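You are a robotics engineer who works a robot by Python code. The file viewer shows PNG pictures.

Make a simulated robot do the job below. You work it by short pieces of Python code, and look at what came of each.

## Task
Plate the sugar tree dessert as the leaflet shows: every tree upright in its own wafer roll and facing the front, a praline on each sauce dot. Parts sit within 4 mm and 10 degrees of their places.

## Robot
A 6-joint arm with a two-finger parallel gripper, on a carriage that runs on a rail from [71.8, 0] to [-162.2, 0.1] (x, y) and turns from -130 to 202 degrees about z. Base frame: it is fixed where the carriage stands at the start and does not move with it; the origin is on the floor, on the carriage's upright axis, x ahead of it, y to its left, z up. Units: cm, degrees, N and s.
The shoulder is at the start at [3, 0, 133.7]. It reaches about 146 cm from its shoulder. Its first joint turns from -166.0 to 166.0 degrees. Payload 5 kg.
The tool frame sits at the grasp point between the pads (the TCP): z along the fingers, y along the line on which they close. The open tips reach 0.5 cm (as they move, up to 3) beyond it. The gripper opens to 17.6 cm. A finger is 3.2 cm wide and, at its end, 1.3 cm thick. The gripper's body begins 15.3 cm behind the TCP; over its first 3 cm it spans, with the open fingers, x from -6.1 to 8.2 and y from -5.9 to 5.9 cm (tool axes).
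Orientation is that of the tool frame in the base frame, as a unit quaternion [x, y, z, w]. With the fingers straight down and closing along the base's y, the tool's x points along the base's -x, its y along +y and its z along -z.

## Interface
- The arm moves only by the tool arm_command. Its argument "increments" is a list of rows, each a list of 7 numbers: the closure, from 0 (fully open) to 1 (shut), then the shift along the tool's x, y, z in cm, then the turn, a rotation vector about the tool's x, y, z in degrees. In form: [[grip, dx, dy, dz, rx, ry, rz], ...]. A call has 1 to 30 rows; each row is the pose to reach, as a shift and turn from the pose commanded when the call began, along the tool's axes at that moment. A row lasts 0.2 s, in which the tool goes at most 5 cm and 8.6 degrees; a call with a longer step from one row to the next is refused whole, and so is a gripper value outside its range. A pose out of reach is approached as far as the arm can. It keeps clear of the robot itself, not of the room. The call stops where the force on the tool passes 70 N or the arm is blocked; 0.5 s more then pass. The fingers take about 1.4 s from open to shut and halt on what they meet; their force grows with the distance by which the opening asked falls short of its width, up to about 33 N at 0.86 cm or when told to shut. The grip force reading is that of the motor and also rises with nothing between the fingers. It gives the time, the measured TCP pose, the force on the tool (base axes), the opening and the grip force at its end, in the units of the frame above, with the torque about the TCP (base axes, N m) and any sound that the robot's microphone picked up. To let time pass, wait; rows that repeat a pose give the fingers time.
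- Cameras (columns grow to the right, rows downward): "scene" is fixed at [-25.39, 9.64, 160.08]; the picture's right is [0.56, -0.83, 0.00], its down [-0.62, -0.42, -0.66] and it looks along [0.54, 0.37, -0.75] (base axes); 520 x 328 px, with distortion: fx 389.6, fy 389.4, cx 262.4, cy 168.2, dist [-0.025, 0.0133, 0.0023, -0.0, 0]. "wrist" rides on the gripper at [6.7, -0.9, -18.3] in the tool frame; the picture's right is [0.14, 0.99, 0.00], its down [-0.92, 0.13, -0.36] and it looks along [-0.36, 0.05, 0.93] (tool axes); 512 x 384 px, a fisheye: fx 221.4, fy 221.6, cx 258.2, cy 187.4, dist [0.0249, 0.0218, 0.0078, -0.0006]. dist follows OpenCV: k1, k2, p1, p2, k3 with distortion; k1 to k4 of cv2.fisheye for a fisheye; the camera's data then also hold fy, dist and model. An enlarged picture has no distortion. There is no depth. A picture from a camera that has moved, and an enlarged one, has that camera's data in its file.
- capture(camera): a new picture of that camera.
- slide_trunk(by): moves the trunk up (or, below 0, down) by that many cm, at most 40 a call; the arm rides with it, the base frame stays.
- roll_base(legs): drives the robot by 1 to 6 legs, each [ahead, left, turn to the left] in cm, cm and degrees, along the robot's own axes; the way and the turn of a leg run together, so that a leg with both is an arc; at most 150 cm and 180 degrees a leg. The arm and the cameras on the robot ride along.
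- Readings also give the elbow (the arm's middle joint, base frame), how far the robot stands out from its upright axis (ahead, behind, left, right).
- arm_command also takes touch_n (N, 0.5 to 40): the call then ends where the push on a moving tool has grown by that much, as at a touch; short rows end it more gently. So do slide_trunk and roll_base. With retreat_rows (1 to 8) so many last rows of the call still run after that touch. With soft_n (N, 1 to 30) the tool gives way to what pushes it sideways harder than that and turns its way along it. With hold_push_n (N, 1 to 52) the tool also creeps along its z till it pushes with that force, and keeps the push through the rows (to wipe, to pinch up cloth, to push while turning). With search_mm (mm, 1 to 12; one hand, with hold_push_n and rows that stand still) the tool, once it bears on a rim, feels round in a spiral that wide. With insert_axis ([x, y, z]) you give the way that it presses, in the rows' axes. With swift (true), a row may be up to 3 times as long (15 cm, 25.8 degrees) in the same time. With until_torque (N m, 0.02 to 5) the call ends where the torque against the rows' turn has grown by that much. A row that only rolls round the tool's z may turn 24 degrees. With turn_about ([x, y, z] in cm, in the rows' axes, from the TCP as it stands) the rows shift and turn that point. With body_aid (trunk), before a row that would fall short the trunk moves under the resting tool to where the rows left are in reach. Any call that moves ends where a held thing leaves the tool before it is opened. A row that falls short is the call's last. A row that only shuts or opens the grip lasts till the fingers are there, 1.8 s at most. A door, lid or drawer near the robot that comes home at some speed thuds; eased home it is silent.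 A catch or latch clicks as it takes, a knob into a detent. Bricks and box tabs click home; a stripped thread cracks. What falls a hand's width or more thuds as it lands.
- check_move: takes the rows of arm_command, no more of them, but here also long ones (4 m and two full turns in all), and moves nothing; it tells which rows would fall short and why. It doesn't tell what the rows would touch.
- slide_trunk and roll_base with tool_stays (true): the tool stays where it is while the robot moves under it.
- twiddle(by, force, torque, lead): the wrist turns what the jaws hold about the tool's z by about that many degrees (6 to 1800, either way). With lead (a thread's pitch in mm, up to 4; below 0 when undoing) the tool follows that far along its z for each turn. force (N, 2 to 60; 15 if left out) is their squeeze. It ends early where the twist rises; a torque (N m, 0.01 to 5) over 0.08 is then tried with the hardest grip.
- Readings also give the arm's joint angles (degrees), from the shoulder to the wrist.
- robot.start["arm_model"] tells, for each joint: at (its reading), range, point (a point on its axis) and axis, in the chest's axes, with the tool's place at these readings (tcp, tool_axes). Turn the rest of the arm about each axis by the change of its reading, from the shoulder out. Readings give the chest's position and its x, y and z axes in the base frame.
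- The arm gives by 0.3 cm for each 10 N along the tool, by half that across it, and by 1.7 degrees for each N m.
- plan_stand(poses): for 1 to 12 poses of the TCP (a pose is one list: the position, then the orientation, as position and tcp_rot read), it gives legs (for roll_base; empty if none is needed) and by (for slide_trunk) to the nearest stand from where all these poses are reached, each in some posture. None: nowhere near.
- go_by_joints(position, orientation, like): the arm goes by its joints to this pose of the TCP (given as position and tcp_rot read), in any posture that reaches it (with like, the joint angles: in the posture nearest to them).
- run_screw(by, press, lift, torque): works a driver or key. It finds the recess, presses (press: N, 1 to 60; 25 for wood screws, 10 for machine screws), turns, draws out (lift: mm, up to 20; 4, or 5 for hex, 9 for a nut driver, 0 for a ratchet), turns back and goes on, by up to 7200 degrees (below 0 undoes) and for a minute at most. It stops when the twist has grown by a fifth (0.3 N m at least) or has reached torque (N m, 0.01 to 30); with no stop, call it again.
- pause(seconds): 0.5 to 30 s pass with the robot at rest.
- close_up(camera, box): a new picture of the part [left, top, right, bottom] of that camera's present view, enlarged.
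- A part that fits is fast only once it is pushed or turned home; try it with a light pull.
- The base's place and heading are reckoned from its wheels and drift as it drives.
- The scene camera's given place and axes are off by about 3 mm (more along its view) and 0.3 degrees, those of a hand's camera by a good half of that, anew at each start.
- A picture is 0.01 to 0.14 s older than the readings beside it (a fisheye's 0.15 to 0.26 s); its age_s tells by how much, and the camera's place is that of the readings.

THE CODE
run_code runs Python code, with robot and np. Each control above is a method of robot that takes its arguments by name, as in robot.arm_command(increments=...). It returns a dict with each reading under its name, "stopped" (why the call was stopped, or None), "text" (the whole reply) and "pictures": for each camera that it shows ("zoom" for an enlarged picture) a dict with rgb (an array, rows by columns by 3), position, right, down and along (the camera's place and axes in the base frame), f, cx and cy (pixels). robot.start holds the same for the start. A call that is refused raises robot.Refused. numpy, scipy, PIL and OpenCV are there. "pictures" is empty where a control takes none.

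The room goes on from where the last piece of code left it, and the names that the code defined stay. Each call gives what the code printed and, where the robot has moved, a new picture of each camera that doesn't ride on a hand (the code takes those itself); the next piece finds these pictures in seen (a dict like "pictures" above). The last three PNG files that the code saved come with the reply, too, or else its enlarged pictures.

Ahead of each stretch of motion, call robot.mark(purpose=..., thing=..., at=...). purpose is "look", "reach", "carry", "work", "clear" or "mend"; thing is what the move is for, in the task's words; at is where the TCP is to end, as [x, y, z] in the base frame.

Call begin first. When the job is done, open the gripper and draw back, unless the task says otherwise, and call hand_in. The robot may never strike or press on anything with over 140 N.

Request:
begin()

```text
The code runs in /workdir/runs/start0.
t: 0.0
position: [64.8, 21.7, 104.08]
tcp_rot: [0.0, 1.0, 0.0, -0.001]
contact_force: [0.1, -0.8, -0.5]
ft_torque: [0.01, 0.0, -0.01]
width: 17.62
finger_force: 0.1
joint angles: [-19.3, 40.5, 0.0, 120.1, 0.0, 19.4, 19.2]
elbow: [46.05, 15.01, 180.12]
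trunk travel left (down, up): [-30.4, 4.6]
robot x, y, heading: [0.24, 0.07, -0.0]
stands out: [94.8, 185.2, 39.6, 24.7]
chest position: [0.07, -0.22, 133.79]
chest axes: [[1.0, 0.0, 0.0], [0.0, 1.0, 0.0], [0.0, 0.0, 1.0]]
at 0 s; pictures: scene
```

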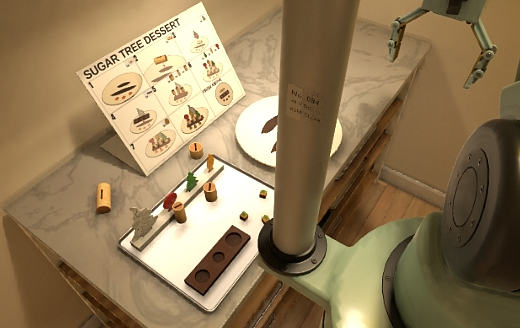

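```python
print(robot.start.keys())
for k,v in robot.start.items():
    if k!='pictures': print(k, v)
from PIL import Image
import cv2
def save(p,name,scale=1):
    im=Image.fromarray(p['rgb'])
    if scale!=1: im=im.resize((int(im.width*scale),int(im.height*scale)),Image.LANCZOS)
    im.save(name)
r=robot.close_up(camera='scene',box=[70,0,250,180])
z=r['pictures']['zoom']
print({k:v for k,v in z.items() if k!='rgb'}, z['rgb'].shape)
save(z,'leaf.png')
r=robot.close_up(camera='scene',box=[90,130,290,320])
save(r['pictures']['zoom'],'tray.png')
r=robot.capture(camera='wrist')
save(r['pictures']['wrist'],'wrist.png',2)
print({k:v for k,v in r['pictures']['wrist'].items() if k!='rgb'})
```

```text
dict_keys(['stopped', 'text', 't', 'position', 'tcp_rot', 'contact_force', 'ft_torque', 'width', 'finger_force', 'joint angles', 'elbow', 'trunk travel left (down, up)', 'robot x, y, heading', 'stands out', 'chest position', 'chest axes', 'pictures', 'arm_model'])
stopped None
text t: 0.0
position: [64.8, 21.7, 104.08]
tcp_rot: [0.0, 1.0, 0.0, -0.001]
contact_force: [0.1, -0.8, -0.5]
ft_torque: [0.01, 0.0, -0.01]
width: 17.62
finger_force: 0.1
joint angles: [-19.3, 40.5, 0.0, 120.1, 0.0, 19.4, 19.2]
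elbow: [46.05, 15.01, 180.12]
trunk travel left (down, up): [-30.4, 4.6]
robot x, y, heading: [0.24, 0.07, -0.0]
stands out: [94.8, 185.2, 39.6, 24.7]
chest position: [0.07, -0.22, 133.79]
chest axes: [[1.0, 0.0, 0.0], [0.0, 1.0, 0.0], [0.0, 0.0, 1.0]]
t 0.0
position [64.8, 21.7, 104.08]
tcp_rot [0.0, 1.0, 0.0, -0.001]
contact_force [0.1, -0.8, -0.5]
ft_torque [0.01, 0.0, -0.01]
width 17.62
finger_force 0.1
joint angles [-19.3, 40.5, 0.0, 120.1, 0.0, 19.4, 19.2]
elbow [46.05, 15.01, 180.12]
trunk travel left (down, up) [-30.4, 4.6]
robot x, y, heading [0.24, 0.07, -0.0]
stands out [94.8, 185.2, 39.6, 24.7]
chest position [0.07, -0.22, 133.79]
chest axes [[1.0, 0.0, 0.0], [0.0, 1.0, 0.0], [0.0, 0.0, 1.0]]
arm_model {'at': [-19.28, 40.5, 0.0, 120.13, 0.04, 19.37, 19.23], 'range': [[-164.0, 164.0], [-84.0, 118.0], [0.0, 0.0], [2.0, 147.0], [-164.0, 164.0], [-115.0, 115.0], [-172.0, 172.0]], 'point': [[3.0, 0.0, -17.8], [3.0, 0.0, 0.0], [14.95, 4.18, 14.82], [46.05, 15.06, 46.48], [54.77, 18.11, 33.77], [64.79, 21.62, 3.59], [64.79, 21.62, -3.41]], 'axis': [[0.0, 0.0, -1.0], [-0.3302, 0.9439, 0.0], [0.0, 0.0, 0.0], [-0.3302, 0.9439, 0.0], [0.3131, 0.1096, -0.9434], [-0.3296, 0.9441, 0.0002], [0.0, 0.0003, -1.0]], 'slides': [False, False, False, False, False, False, False], 'tcp': [64.79, 21.63, -29.71], 'tool_axes': [[-1.0, -0.0002, 0.0], [-0.0002, 1.0, 0.0003], [0.0, 0.0003, -1.0]]}
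{'position': array([-25.39,   9.64, 160.08]), 'right': array([ 0.5613, -0.8276,  0.    ]), 'down': array([-0.6246, -0.4237, -0.656 ]), 'along': array([ 0.5429,  0.3683, -0.7547]), 'f': 699.8, 'cx': 445.7, 'cy': 306.0, 'age_s': 0.028} (327, 520, 3)
{'position': array([ 58.07,  20.66, 122.45]), 'right': array([-0.1387,  0.9904, -0.    ]), 'down': array([0.9229, 0.1293, 0.3627]), 'along': array([ 0.3593,  0.0502, -0.9319]), 'f': 221.4, 'cx': 258.2, 'cy': 187.4, 'fy': 221.6, 'dist': array([ 0.0249,  0.0218,  0.0078, -0.0006]), 'model': 'fisheye', 'age_s': 0.181}
at 0 s; pictures: leaf.png, tray.png, wrist.png
```

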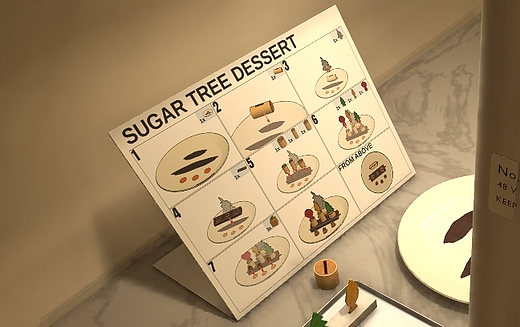

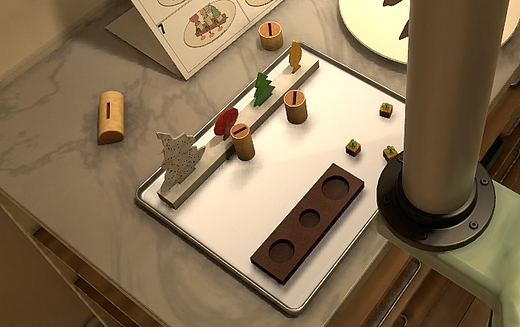

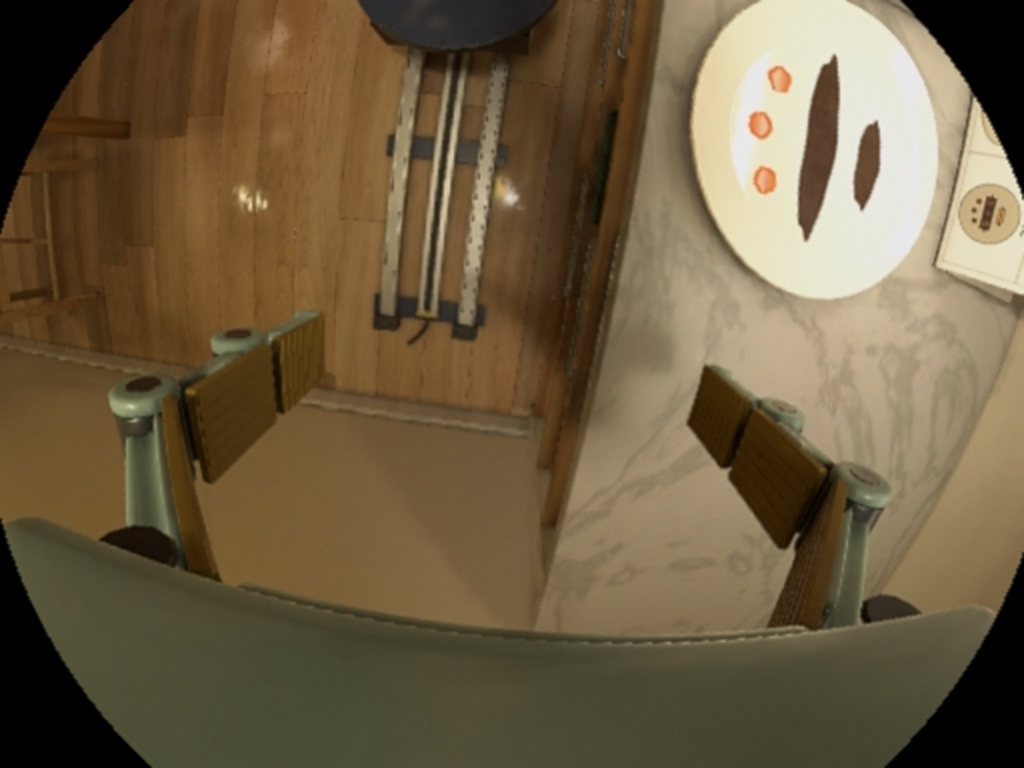

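```python
def zoom(cam,box,name=None,scale=2):
    r=robot.close_up(camera=cam,box=list(box))
    z=r['pictures']['zoom']
    if name: save(z,name,scale)
    return z
z1=zoom('scene',[85,40,185,103],'a.png')
z2=zoom('scene',[155,15,255,78],'b.png')
z3=zoom('scene',[105,90,205,153],'c.png')
```

```text
at 0 s; pictures: a.png, b.png, c.png
```

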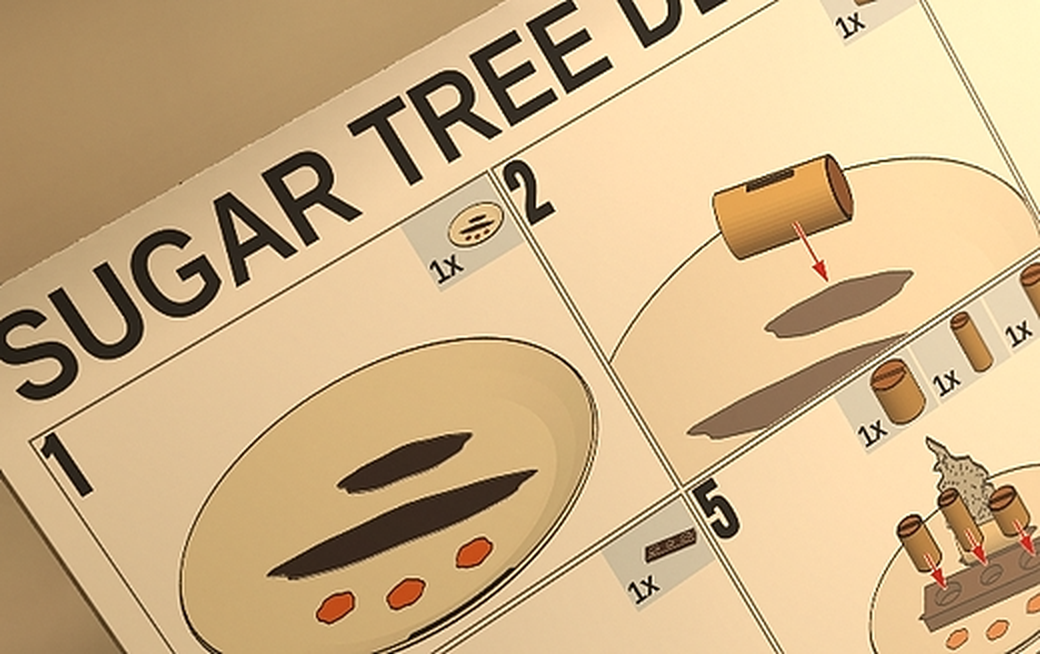

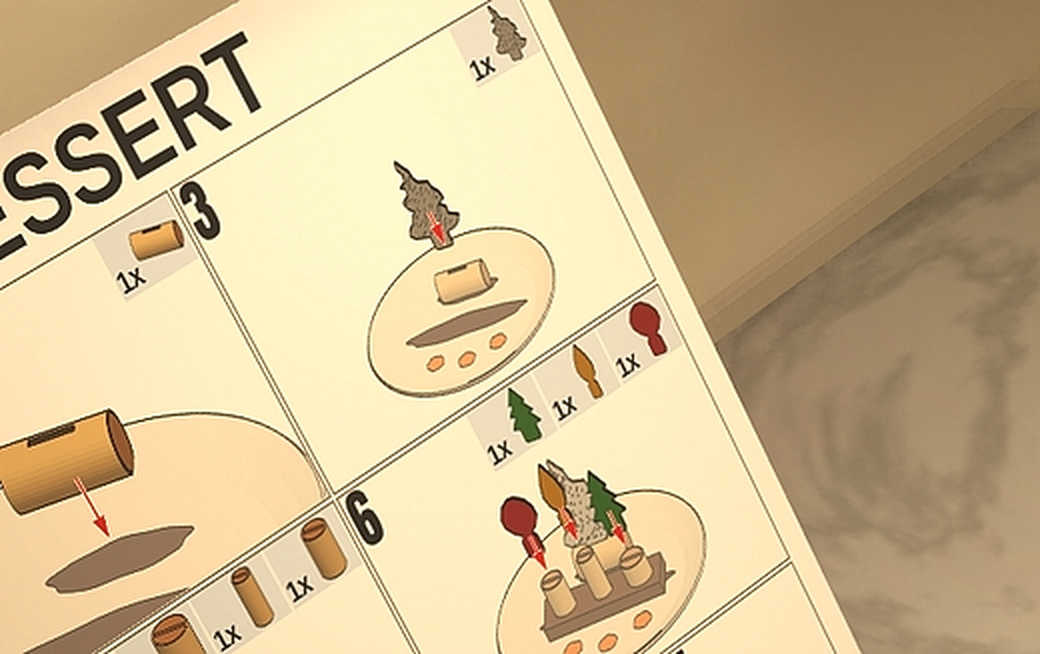

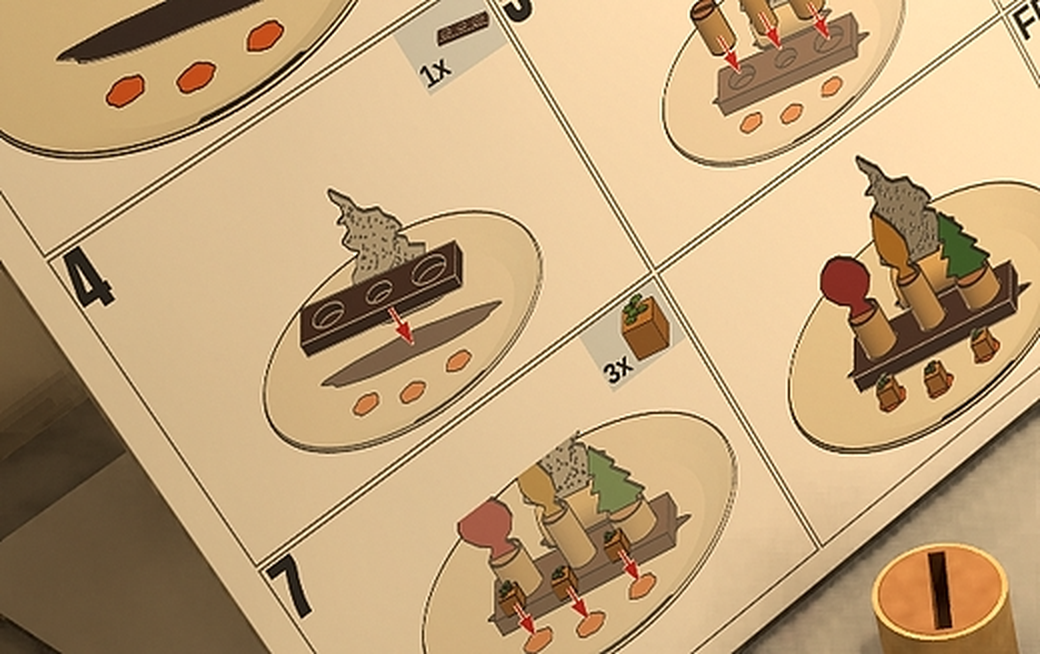

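```python
z1=zoom('scene',[205,75,255,115],'a.png')
z2=zoom('scene',[165,95,225,140],'b.png')
z3=zoom('scene',[160,65,215,110],'c.png')
```

```text
at 0 s; pictures: a.png, b.png, c.png
```

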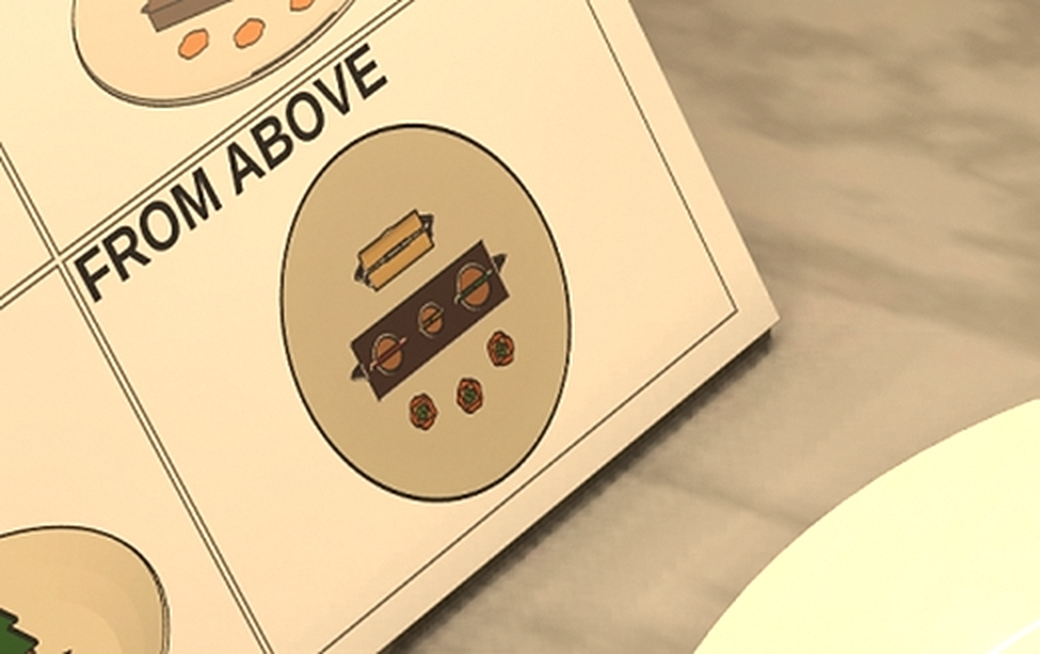

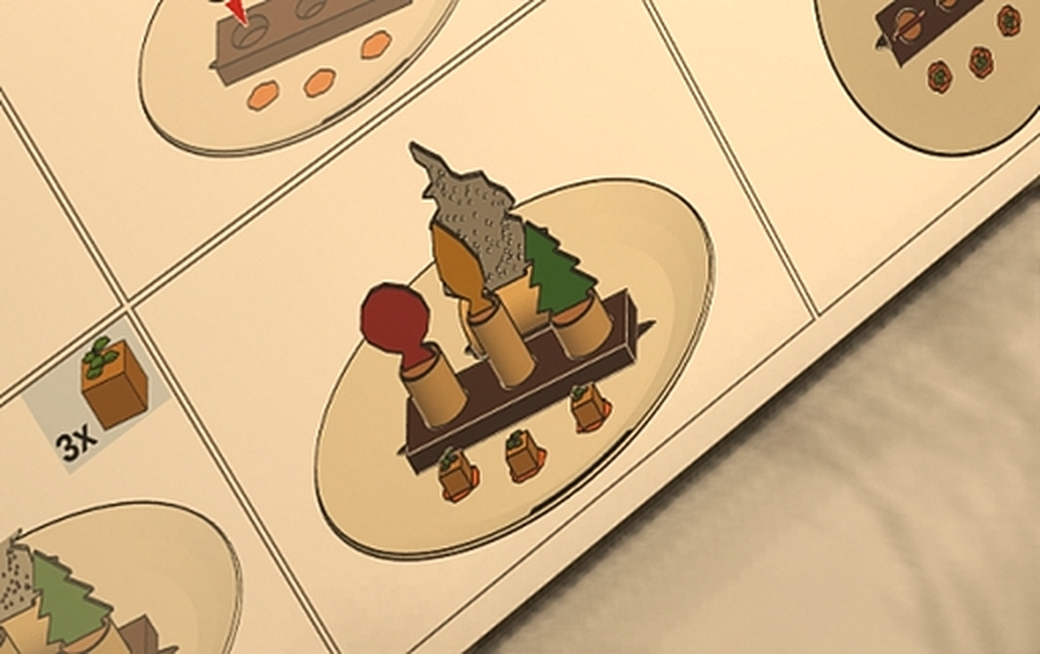

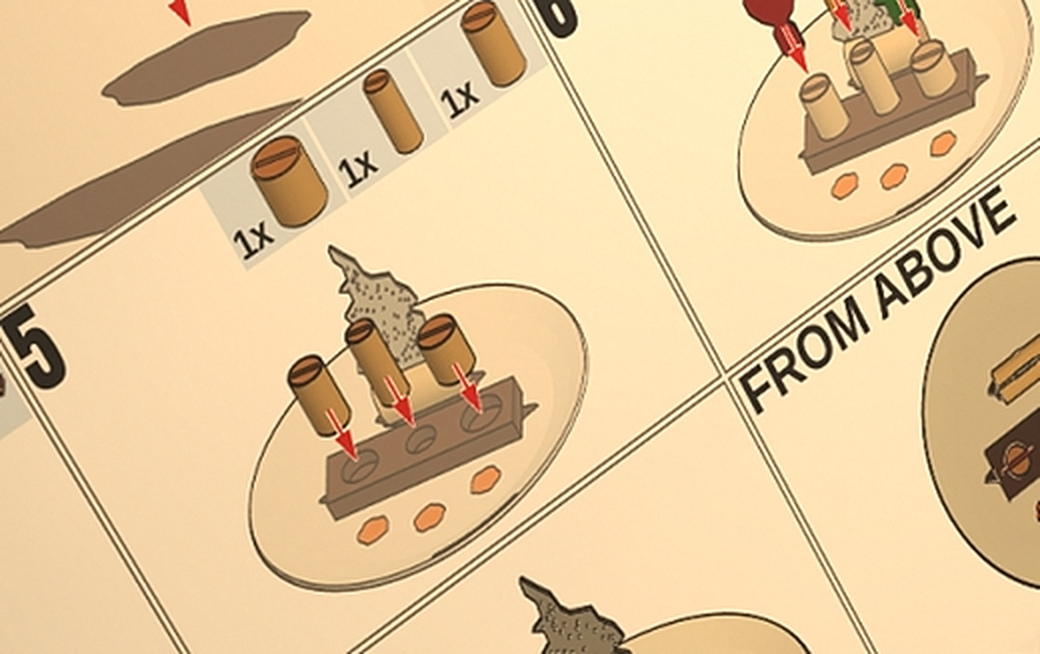

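```python
zA=zoom('scene',[80,170,190,255],'a.png')
zB=zoom('scene',[150,135,250,225],'b.png')
zC=zoom('scene',[170,180,290,305],'c.png')
```

```text
at 0 s; pictures: a.png, b.png, c.png
```

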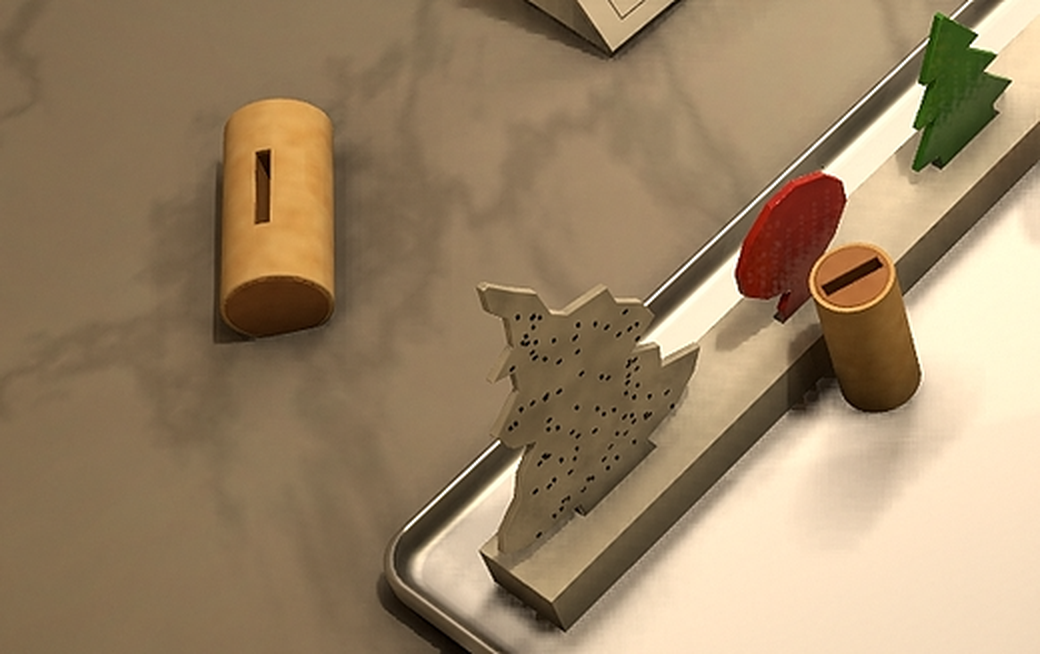

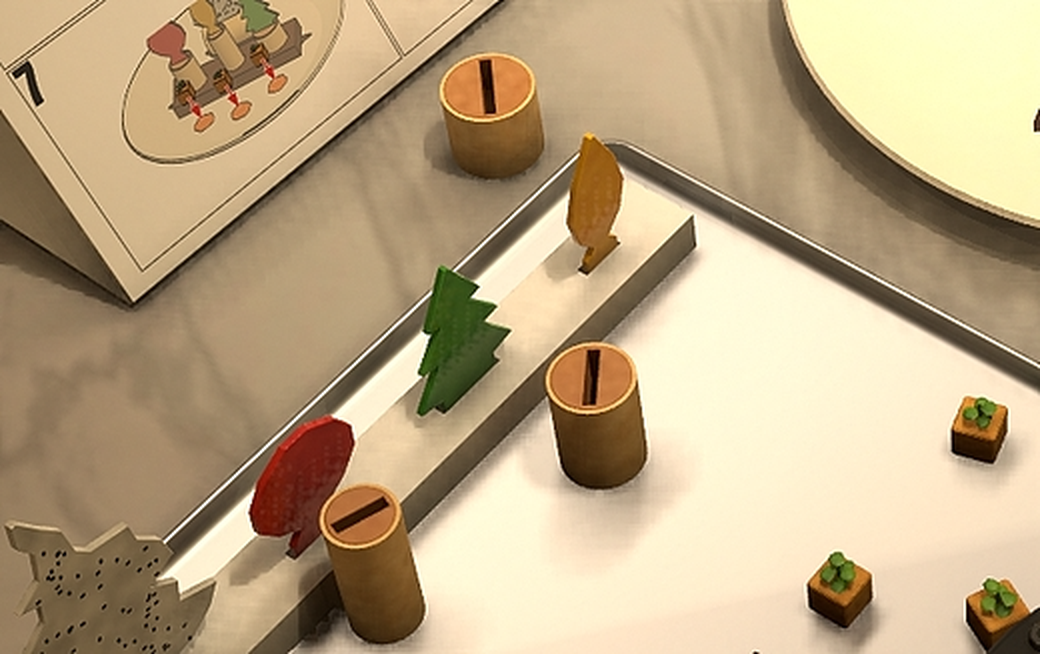

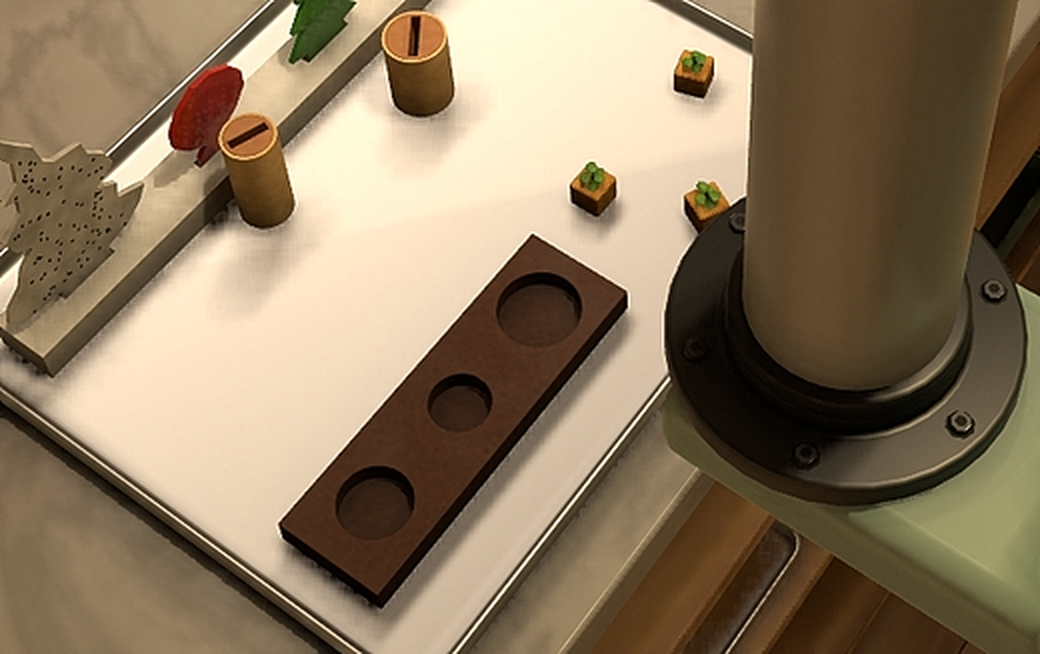

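```python
from scipy.spatial.transform import Rotation as Rot
def ray(p,u,v):
    # pixel -> unit dir in base
    if p.get('model')=='fisheye':
        K=np.array([[p['f'],0,p['cx']],[0,p['fy'],p['cy']],[0,0,1]])
        xy=cv2.fisheye.undistortPoints(np.array([[[u,v]]],float),K,np.array(p['dist'],float))[0,0]
    elif 'dist' in p:
        K=np.array([[p['f'],0,p['cx']],[0,p['fy'],p['cy']],[0,0,1]])
        xy=cv2.undistortPoints(np.array([[[u,v]]],float),K,np.array(p['dist'],float))[0,0]
    else:
        xy=np.array([(u-p['cx'])/p['f'],(v-p['cy'])/p['f']])
    d=xy[0]*np.array(p['right'])+xy[1]*np.array(p['down'])+np.array(p['along'])
    return d/np.linalg.norm(d)
def onz(p,u,v,z):
    d=ray(p,u,v); o=np.array(p['position']); return o+d*(z-o[2])/d[2]
def proj(p,X):
    X=np.atleast_2d(np.array(X,float))-np.array(p['position'])
    c=np.stack([X@np.array(p['right']),X@np.array(p['down']),X@np.array(p['along'])],1)
    if p.get('model')=='fisheye':
        K=np.array([[p['f'],0,p['cx']],[0,p['fy'],p['cy']],[0,0,1]])
        return cv2.fisheye.projectPoints(c[None],np.zeros(3),np.zeros(3),K,np.array(p['dist'],float))[0][0]
    if 'dist' in p:
        K=np.array([[p['f'],0,p['cx']],[0,p['fy'],p['cy']],[0,0,1]])
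        return cv2.projectPoints(c,np.zeros(3),np.zeros(3),K,np.array(p['dist'],float))[0][:,0]
    return np.stack([c[:,0]/c[:,2]*p['f']+p['cx'],c[:,1]/c[:,2]*p['f']+p['cy']],1)
def tri(obs):
    A=np.zeros((3,3));b=np.zeros(3);L=[]
    for p,u,v in obs:
        d=ray(p,u,v);o=np.array(p['position']);M=np.eye(3)-np.outer(d,d);A+=M;b+=M@o;L.append((M,o))
    X=np.linalg.solve(A,b)
    return X,[round(float(np.linalg.norm(M@(X-o))),3) for M,o in L]
def h(u,v,s=2): return ((u+0.5)/s-0.5,(v+0.5)/s-0.5)
W0=robot.capture(camera='wrist')['pictures']['wrist']
S0=robot.capture(camera='scene')['pictures']['scene']
print({k:v for k,v in S0.items() if k!='rgb'})
wp=zoom('wrist',[340,0,480,155],'a.png')
wl=zoom('wrist',[450,50,512,160],'b.png')
sp=zoom('scene',[225,85,350,180],'c.png')
for q in (wp,wl,sp): print({k:v for k,v in q.items() if k!='rgb'},q['rgb'].shape)
```

```text
{'position': array([-25.39,   9.64, 160.08]), 'right': array([ 0.5613, -0.8276,  0.    ]), 'down': array([-0.6246, -0.4237, -0.656 ]), 'along': array([ 0.5429,  0.3683, -0.7547]), 'f': 389.6, 'cx': 262.4, 'cy': 168.2, 'fy': 389.4, 'dist': array([-0.025 ,  0.0133,  0.0023, -0.    ,  0.    ]), 'model': 'radial', 'age_s': 0.028}
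{'position': array([ 58.07,  20.66, 122.45]), 'right': array([-0.1387,  0.9904, -0.    ]), 'down': array([0.9229, 0.1293, 0.3627]), 'along': array([ 0.3593,  0.0502, -0.9319]), 'f': 257.2, 'cx': -39.7, 'cy': 551.3, 'age_s': 0.181} (512, 512, 3)
{'position': array([ 58.07,  20.66, 122.45]), 'right': array([-0.1387,  0.9904, -0.    ]), 'down': array([0.9229, 0.1293, 0.3627]), 'along': array([ 0.3593,  0.0502, -0.9319]), 'f': 258.0, 'cx': -41.5, 'cy': 553.2, 'age_s': 0.181} (512, 512, 3)
{'position': array([-25.39,   9.64, 160.08]), 'right': array([ 0.5613, -0.8276,  0.    ]), 'down': array([-0.6246, -0.4237, -0.656 ]), 'along': array([ 0.5429,  0.3683, -0.7547]), 'f': 1336.4, 'cx': 173.6, 'cy': 286.8, 'age_s': 0.028} (327, 520, 3)
at 0 s; pictures: a.png, b.png, c.png
```

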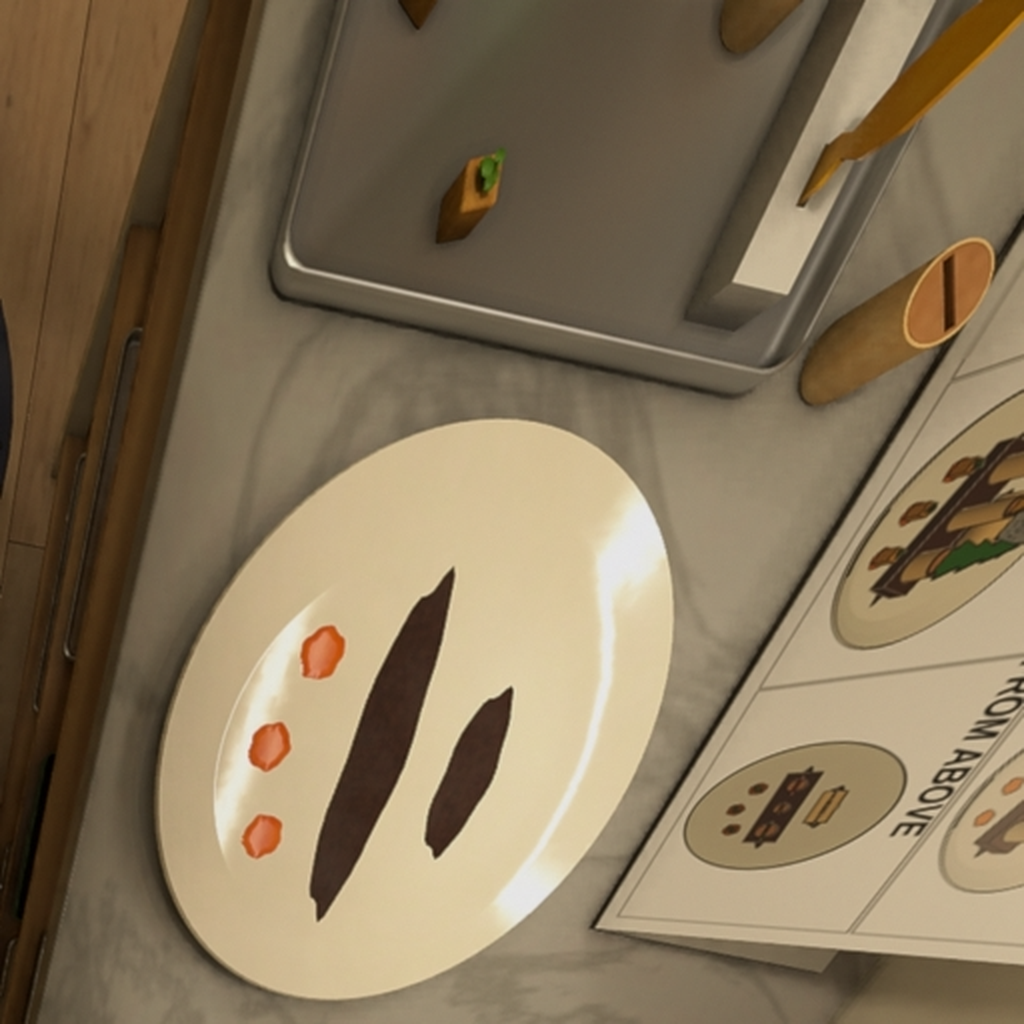

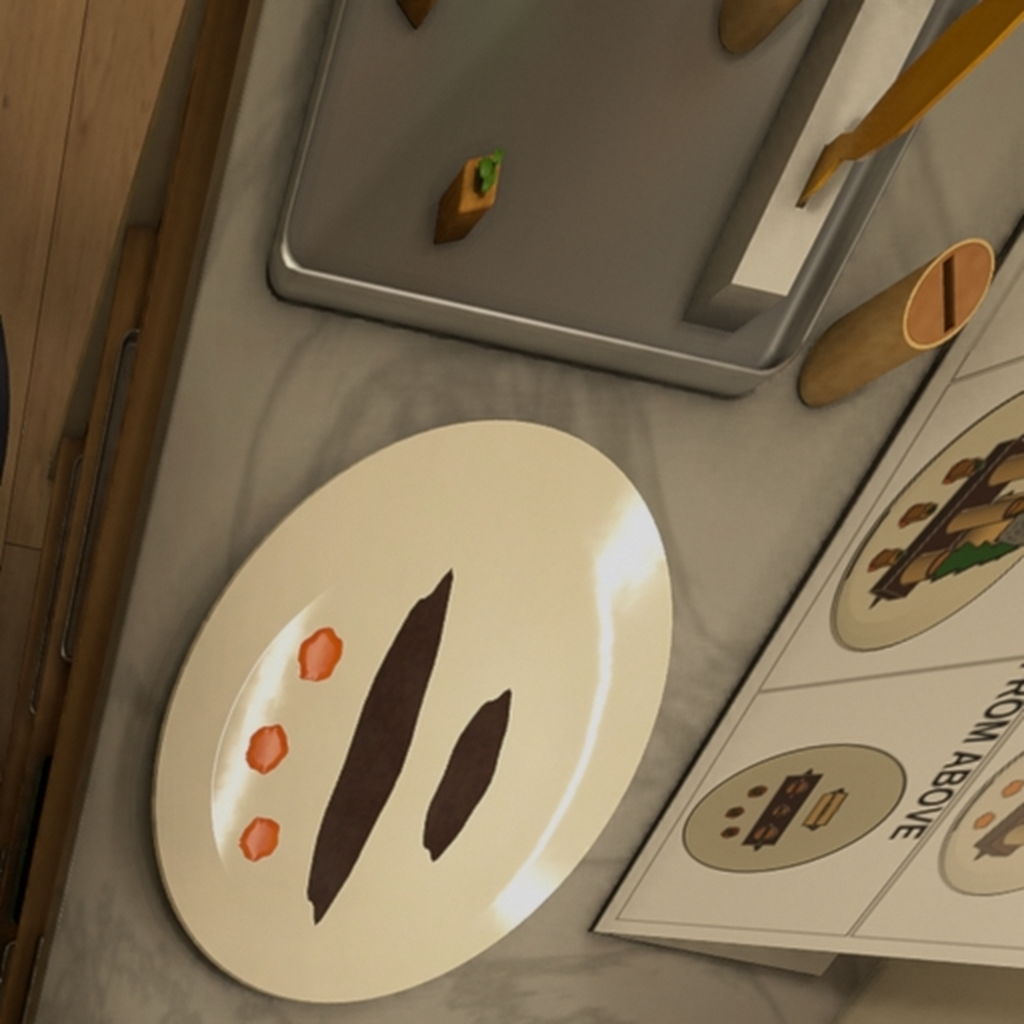

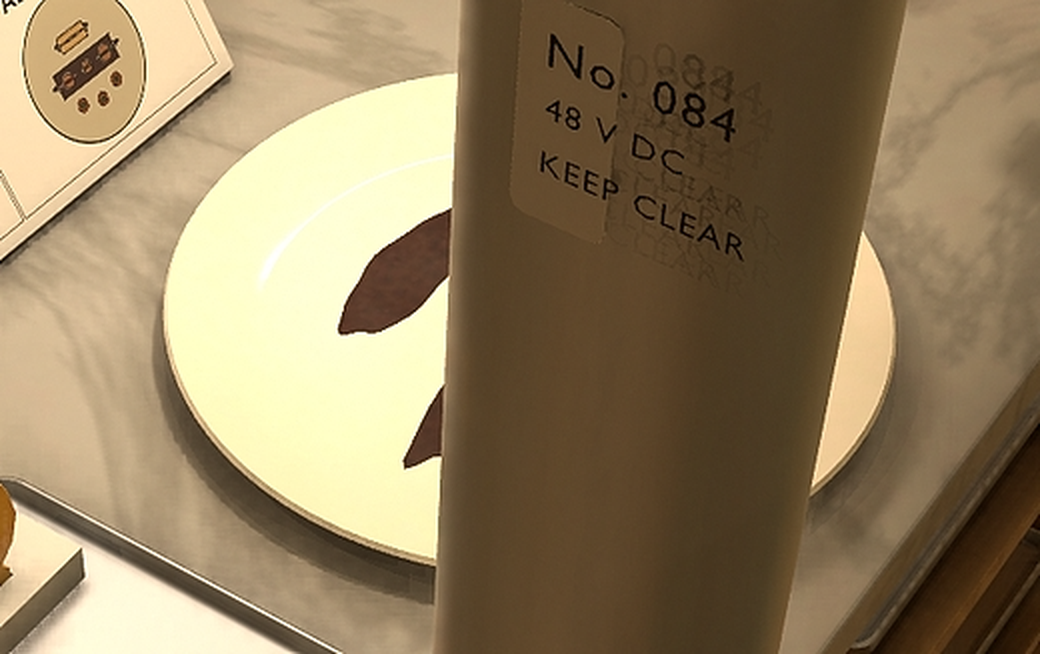

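```python
for n,a,b in [('short tip',(512,688),(340,332)),('long tip',(453,568),(405,467)),('leaf corner',(595,928),(231,70)),('rack',(733,282),(81,547))]:
    print(n,tri([(wp,*h(*a)),(sp,*h(*b))]))
print('fat roll top',tri([(wp,*h(950,292)),(zB,*h(488,87))]))
print('praline',tri([(wp,*h(488,175)),(zB,*h(981,412))]))
print('orange slot left end',tri([(wp,*h(803,205)),(zB,*h(616,241))]))
```

```text
short tip (array([40.70352474, 54.98704806, 83.37163654]), [0.191, 0.191])
long tip (array([35.83995943, 48.56796603, 83.29155312]), [0.165, 0.165])
leaf corner (array([52.88514633, 69.34561353, 82.7091923 ]), [0.264, 0.264])
rack (array([24.58224494, 55.85890926, 84.42369883]), [0.159, 0.159])
fat roll top (array([24.51563741, 65.14447755, 85.63706549]), [0.163, 0.163])
praline (array([23.03293503, 42.3399785 , 84.29668093]), [0.147, 0.147])
orange slot left end (array([22.02378005, 57.30328505, 84.49676622]), [0.201, 0.201])
at 0 s; pictures: none, as the robot has not moved
```

```python
np.set_printoptions(precision=2,suppress=True)
print('lying roll slot',onz(zA,*h(263,150),85.3),onz(zA,*h(262,223),85.3))
print('bar corners',[onz(zC,*h(*q),83.9) for q in [(533,235),(628,291),(381,597),(279,526)]])
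print('holes',[onz(zC,*h(*q),83.9) for q in [(539,309),(459,402),(375,501)]])
print('dots',[onz(wp,*h(*q),83.3) for q in [(323,652),(269,747),(262,836)]])
print('smears',[onz(wp,*h(*q),83.3) for q in [(453,568),(319,921),(512,688),(436,858)]])
print('rack',[onz(zA,*h(*q),84.5) for q in [(479,550),(556,603),(581,512),(778,318)]])
print('wall',onz(W0,210,207,0),onz(W0,100,190,0))
print('counter edge',onz(W0,300,170,82.5),onz(W0,325,30,82.5))
print('leaflet BL',onz(zB,*h(133,302),82.6))
def quat_yaw(yaw):
    # fingers down; yaw=0: tool x=-X, y=+Y
    R=Rot.from_euler('z',yaw,degrees=True)*Rot.from_quat([0,1,0,0])
    return R
poses=[[-1,72,84]+list(quat_yaw(55).as_quat()),[44,55,85]+list(quat_yaw(0).as_quat()),[3,42,84]+list(quat_yaw(0).as_quat()),[48,43,84]+list(quat_yaw(90).as_quat()),[0,57,100]+list(quat_yaw(0).as_quat()),[44,48,100]+list(quat_yaw(0).as_quat())]
print(robot.plan_stand(poses=poses))
```

```text
lying roll slot [ 0.76 74.77 85.3 ] [-1.19 72.54 85.3 ]
bar corners [array([11.24, 42.85, 83.9 ]), array([11.27, 37.75, 83.9 ]), array([-5.23, 37.78, 83.9 ]), array([-5.25, 43.  , 83.9 ])]
holes [array([ 8.41, 40.39, 83.9 ]), array([ 3.02, 40.48, 83.9 ]), array([-2.3 , 40.53, 83.9 ])]
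dots [array([40.58, 42.92, 83.3 ]), array([45.71, 41.53, 83.3 ]), array([50.67, 43.01, 83.3 ])]
smears [array([35.82, 48.76, 83.3 ]), array([55.31, 49.11, 83.3 ]), array([40.65, 55.3 , 83.3 ]), array([50.3 , 55.39, 83.3 ])]
rack [array([-5.31, 58.84, 84.5 ]), array([-5.28, 55.75, 84.5 ]), array([-2.76, 57.33, 84.5 ]), array([ 5.5 , 57.31, 84.5 ])]
wall [122.48  -0.79   0.  ] [122.71 -83.04   0.  ]
counter edge [68.85 30.2  82.5 ] [42.34 30.36 82.5 ]
leaflet BL [11.19 70.7  82.6 ]
{'stopped': None, 'text': 'legs: [[0.0, 0.0, 15.0]]\nby: 0.0', 'legs': [[0.0, 0.0, 15.0]], 'by': 0.0, 'pictures': {}}
at 0 s; pictures: scene
```

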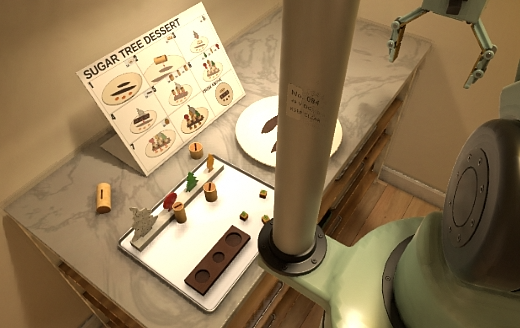

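```python
BL=onz(zB,*h(133,302),82.6); BR=onz(sp,*h(231,70),82.6)
ex=(BR-BL)/np.linalg.norm(BR-BL)
zl=zoom('scene',[70,0,250,180])
o=np.array(zl['position'])
d=ray(zl,107,132); t=((BL-o)@ex)/(d@ex); TL=o+t*d
d=ray(zl,334,5); t=((BR-o)@ex)/(d@ex); TR=o+t*d
print(BL,BR,TL,TR)
ey=(TL-BL+TR-BR); ey/=np.linalg.norm(ey)
def rectify(p,O,ex,ey,w,hh,res):
    xs=np.arange(0,w,res); ys=np.arange(0,hh,res)[::-1]
    X,Y=np.meshgrid(xs,ys)
    P=O+X[...,None]*ex+Y[...,None]*ey
    uv=proj(p,P.reshape(-1,3)).reshape(X.shape+(2,)).astype(np.float32)
    return cv2.remap(p['rgb'],uv[...,0],uv[...,1],cv2.INTER_CUBIC)
Image.fromarray(rectify(zl,BL,ex,ey,43,32,0.04)).save('a.png')
zt=zoom('scene',[212,80,238,108])
Image.fromarray(rectify(zt,BL+ex*29+ey*0.5,ex,ey,11,9,0.01)).save('b.png')
Image.fromarray(rectify(z2,BL+ex*15+ey*0.5,ex,ey,12,9.5,0.01)).save('c.png')
print(zt['f'],z2['f'])
```

```text
[11.19 70.7  82.6 ] [52.73 69.11 82.6 ] [ 11.76  85.78 108.56] [ 53.3   84.04 108.58]
4521.3 2812.1
at 0 s; pictures: a.png, b.png, c.png
```

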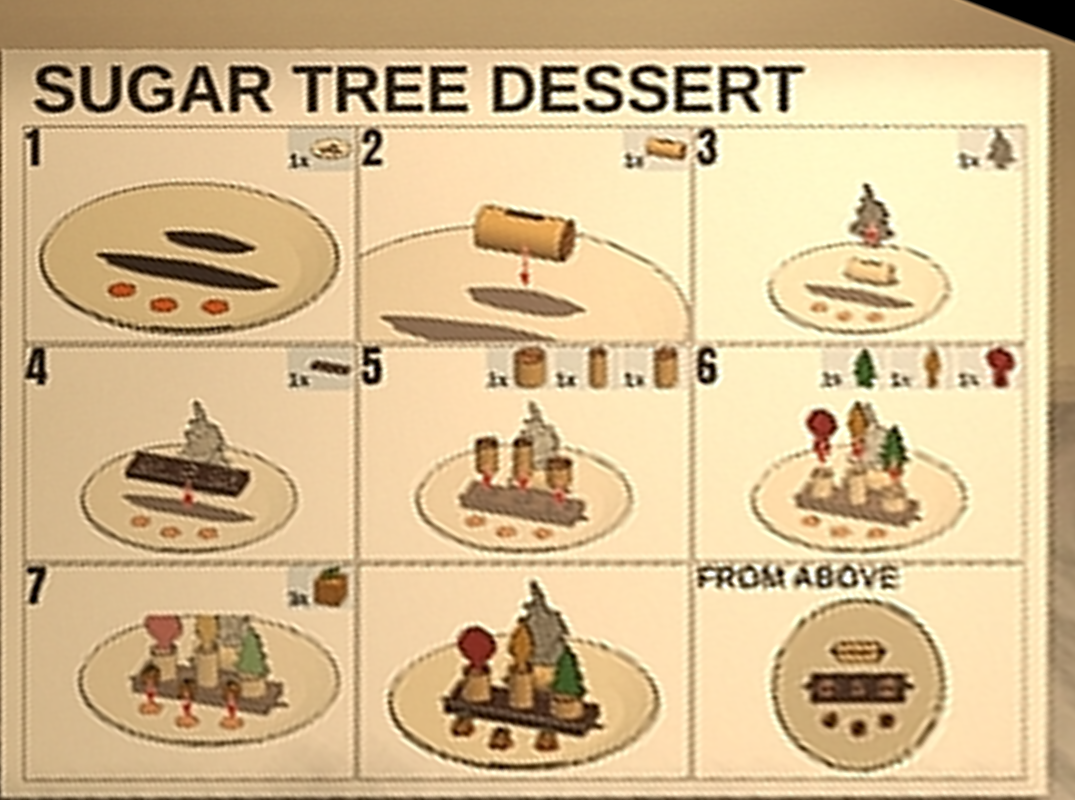

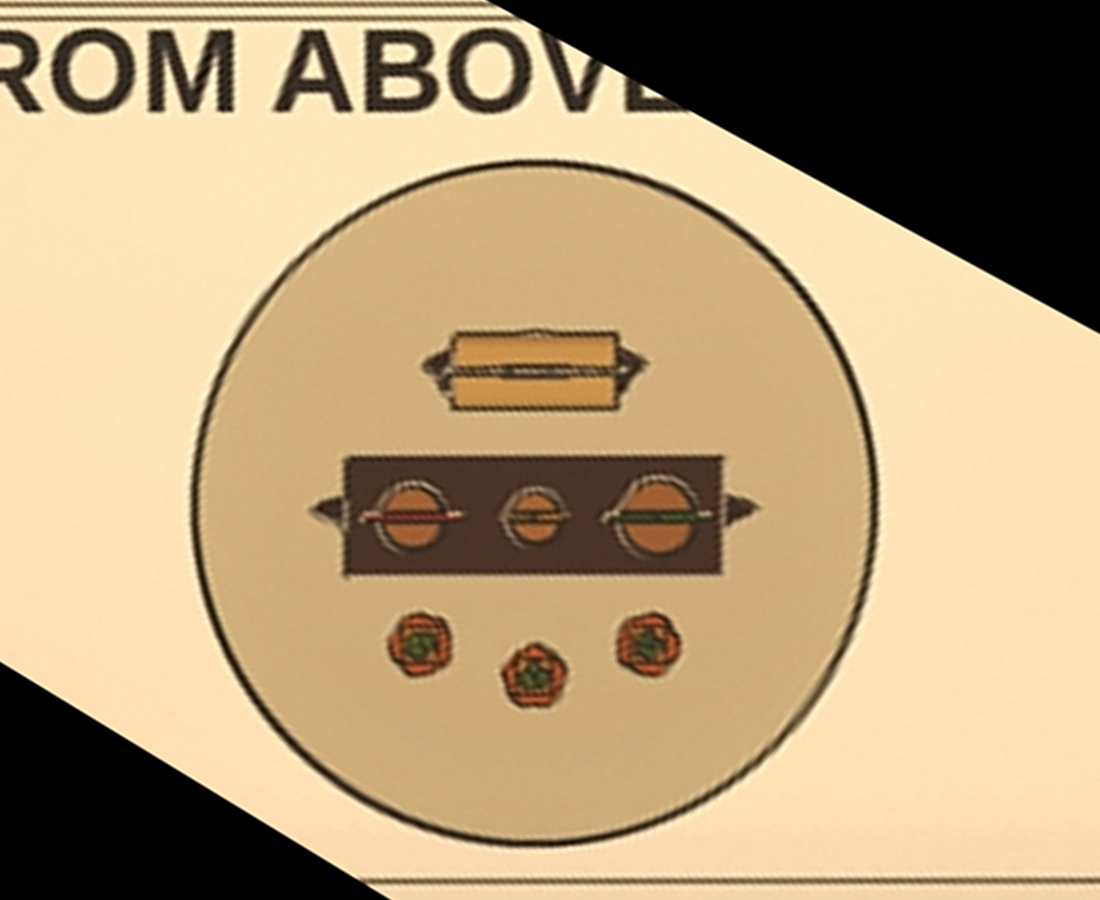

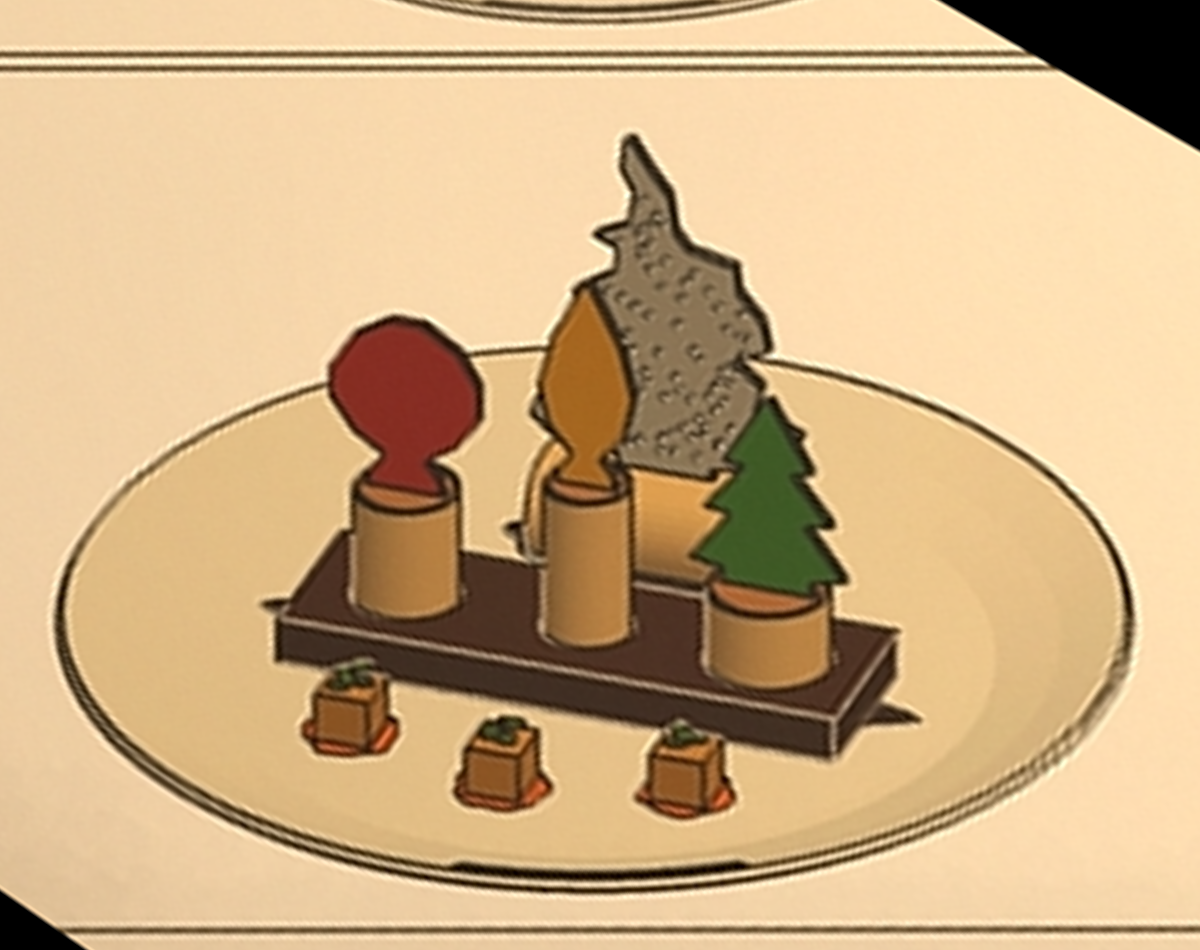

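```python
zg=zoom('scene',[375,0,515,100],'a.png')
zr=zoom('scene',[80,178,128,218],'b.png')
zG=zoom('scene',[112,198,180,254],'c.png')
```

```text
at 0 s; pictures: a.png, b.png, c.png
```

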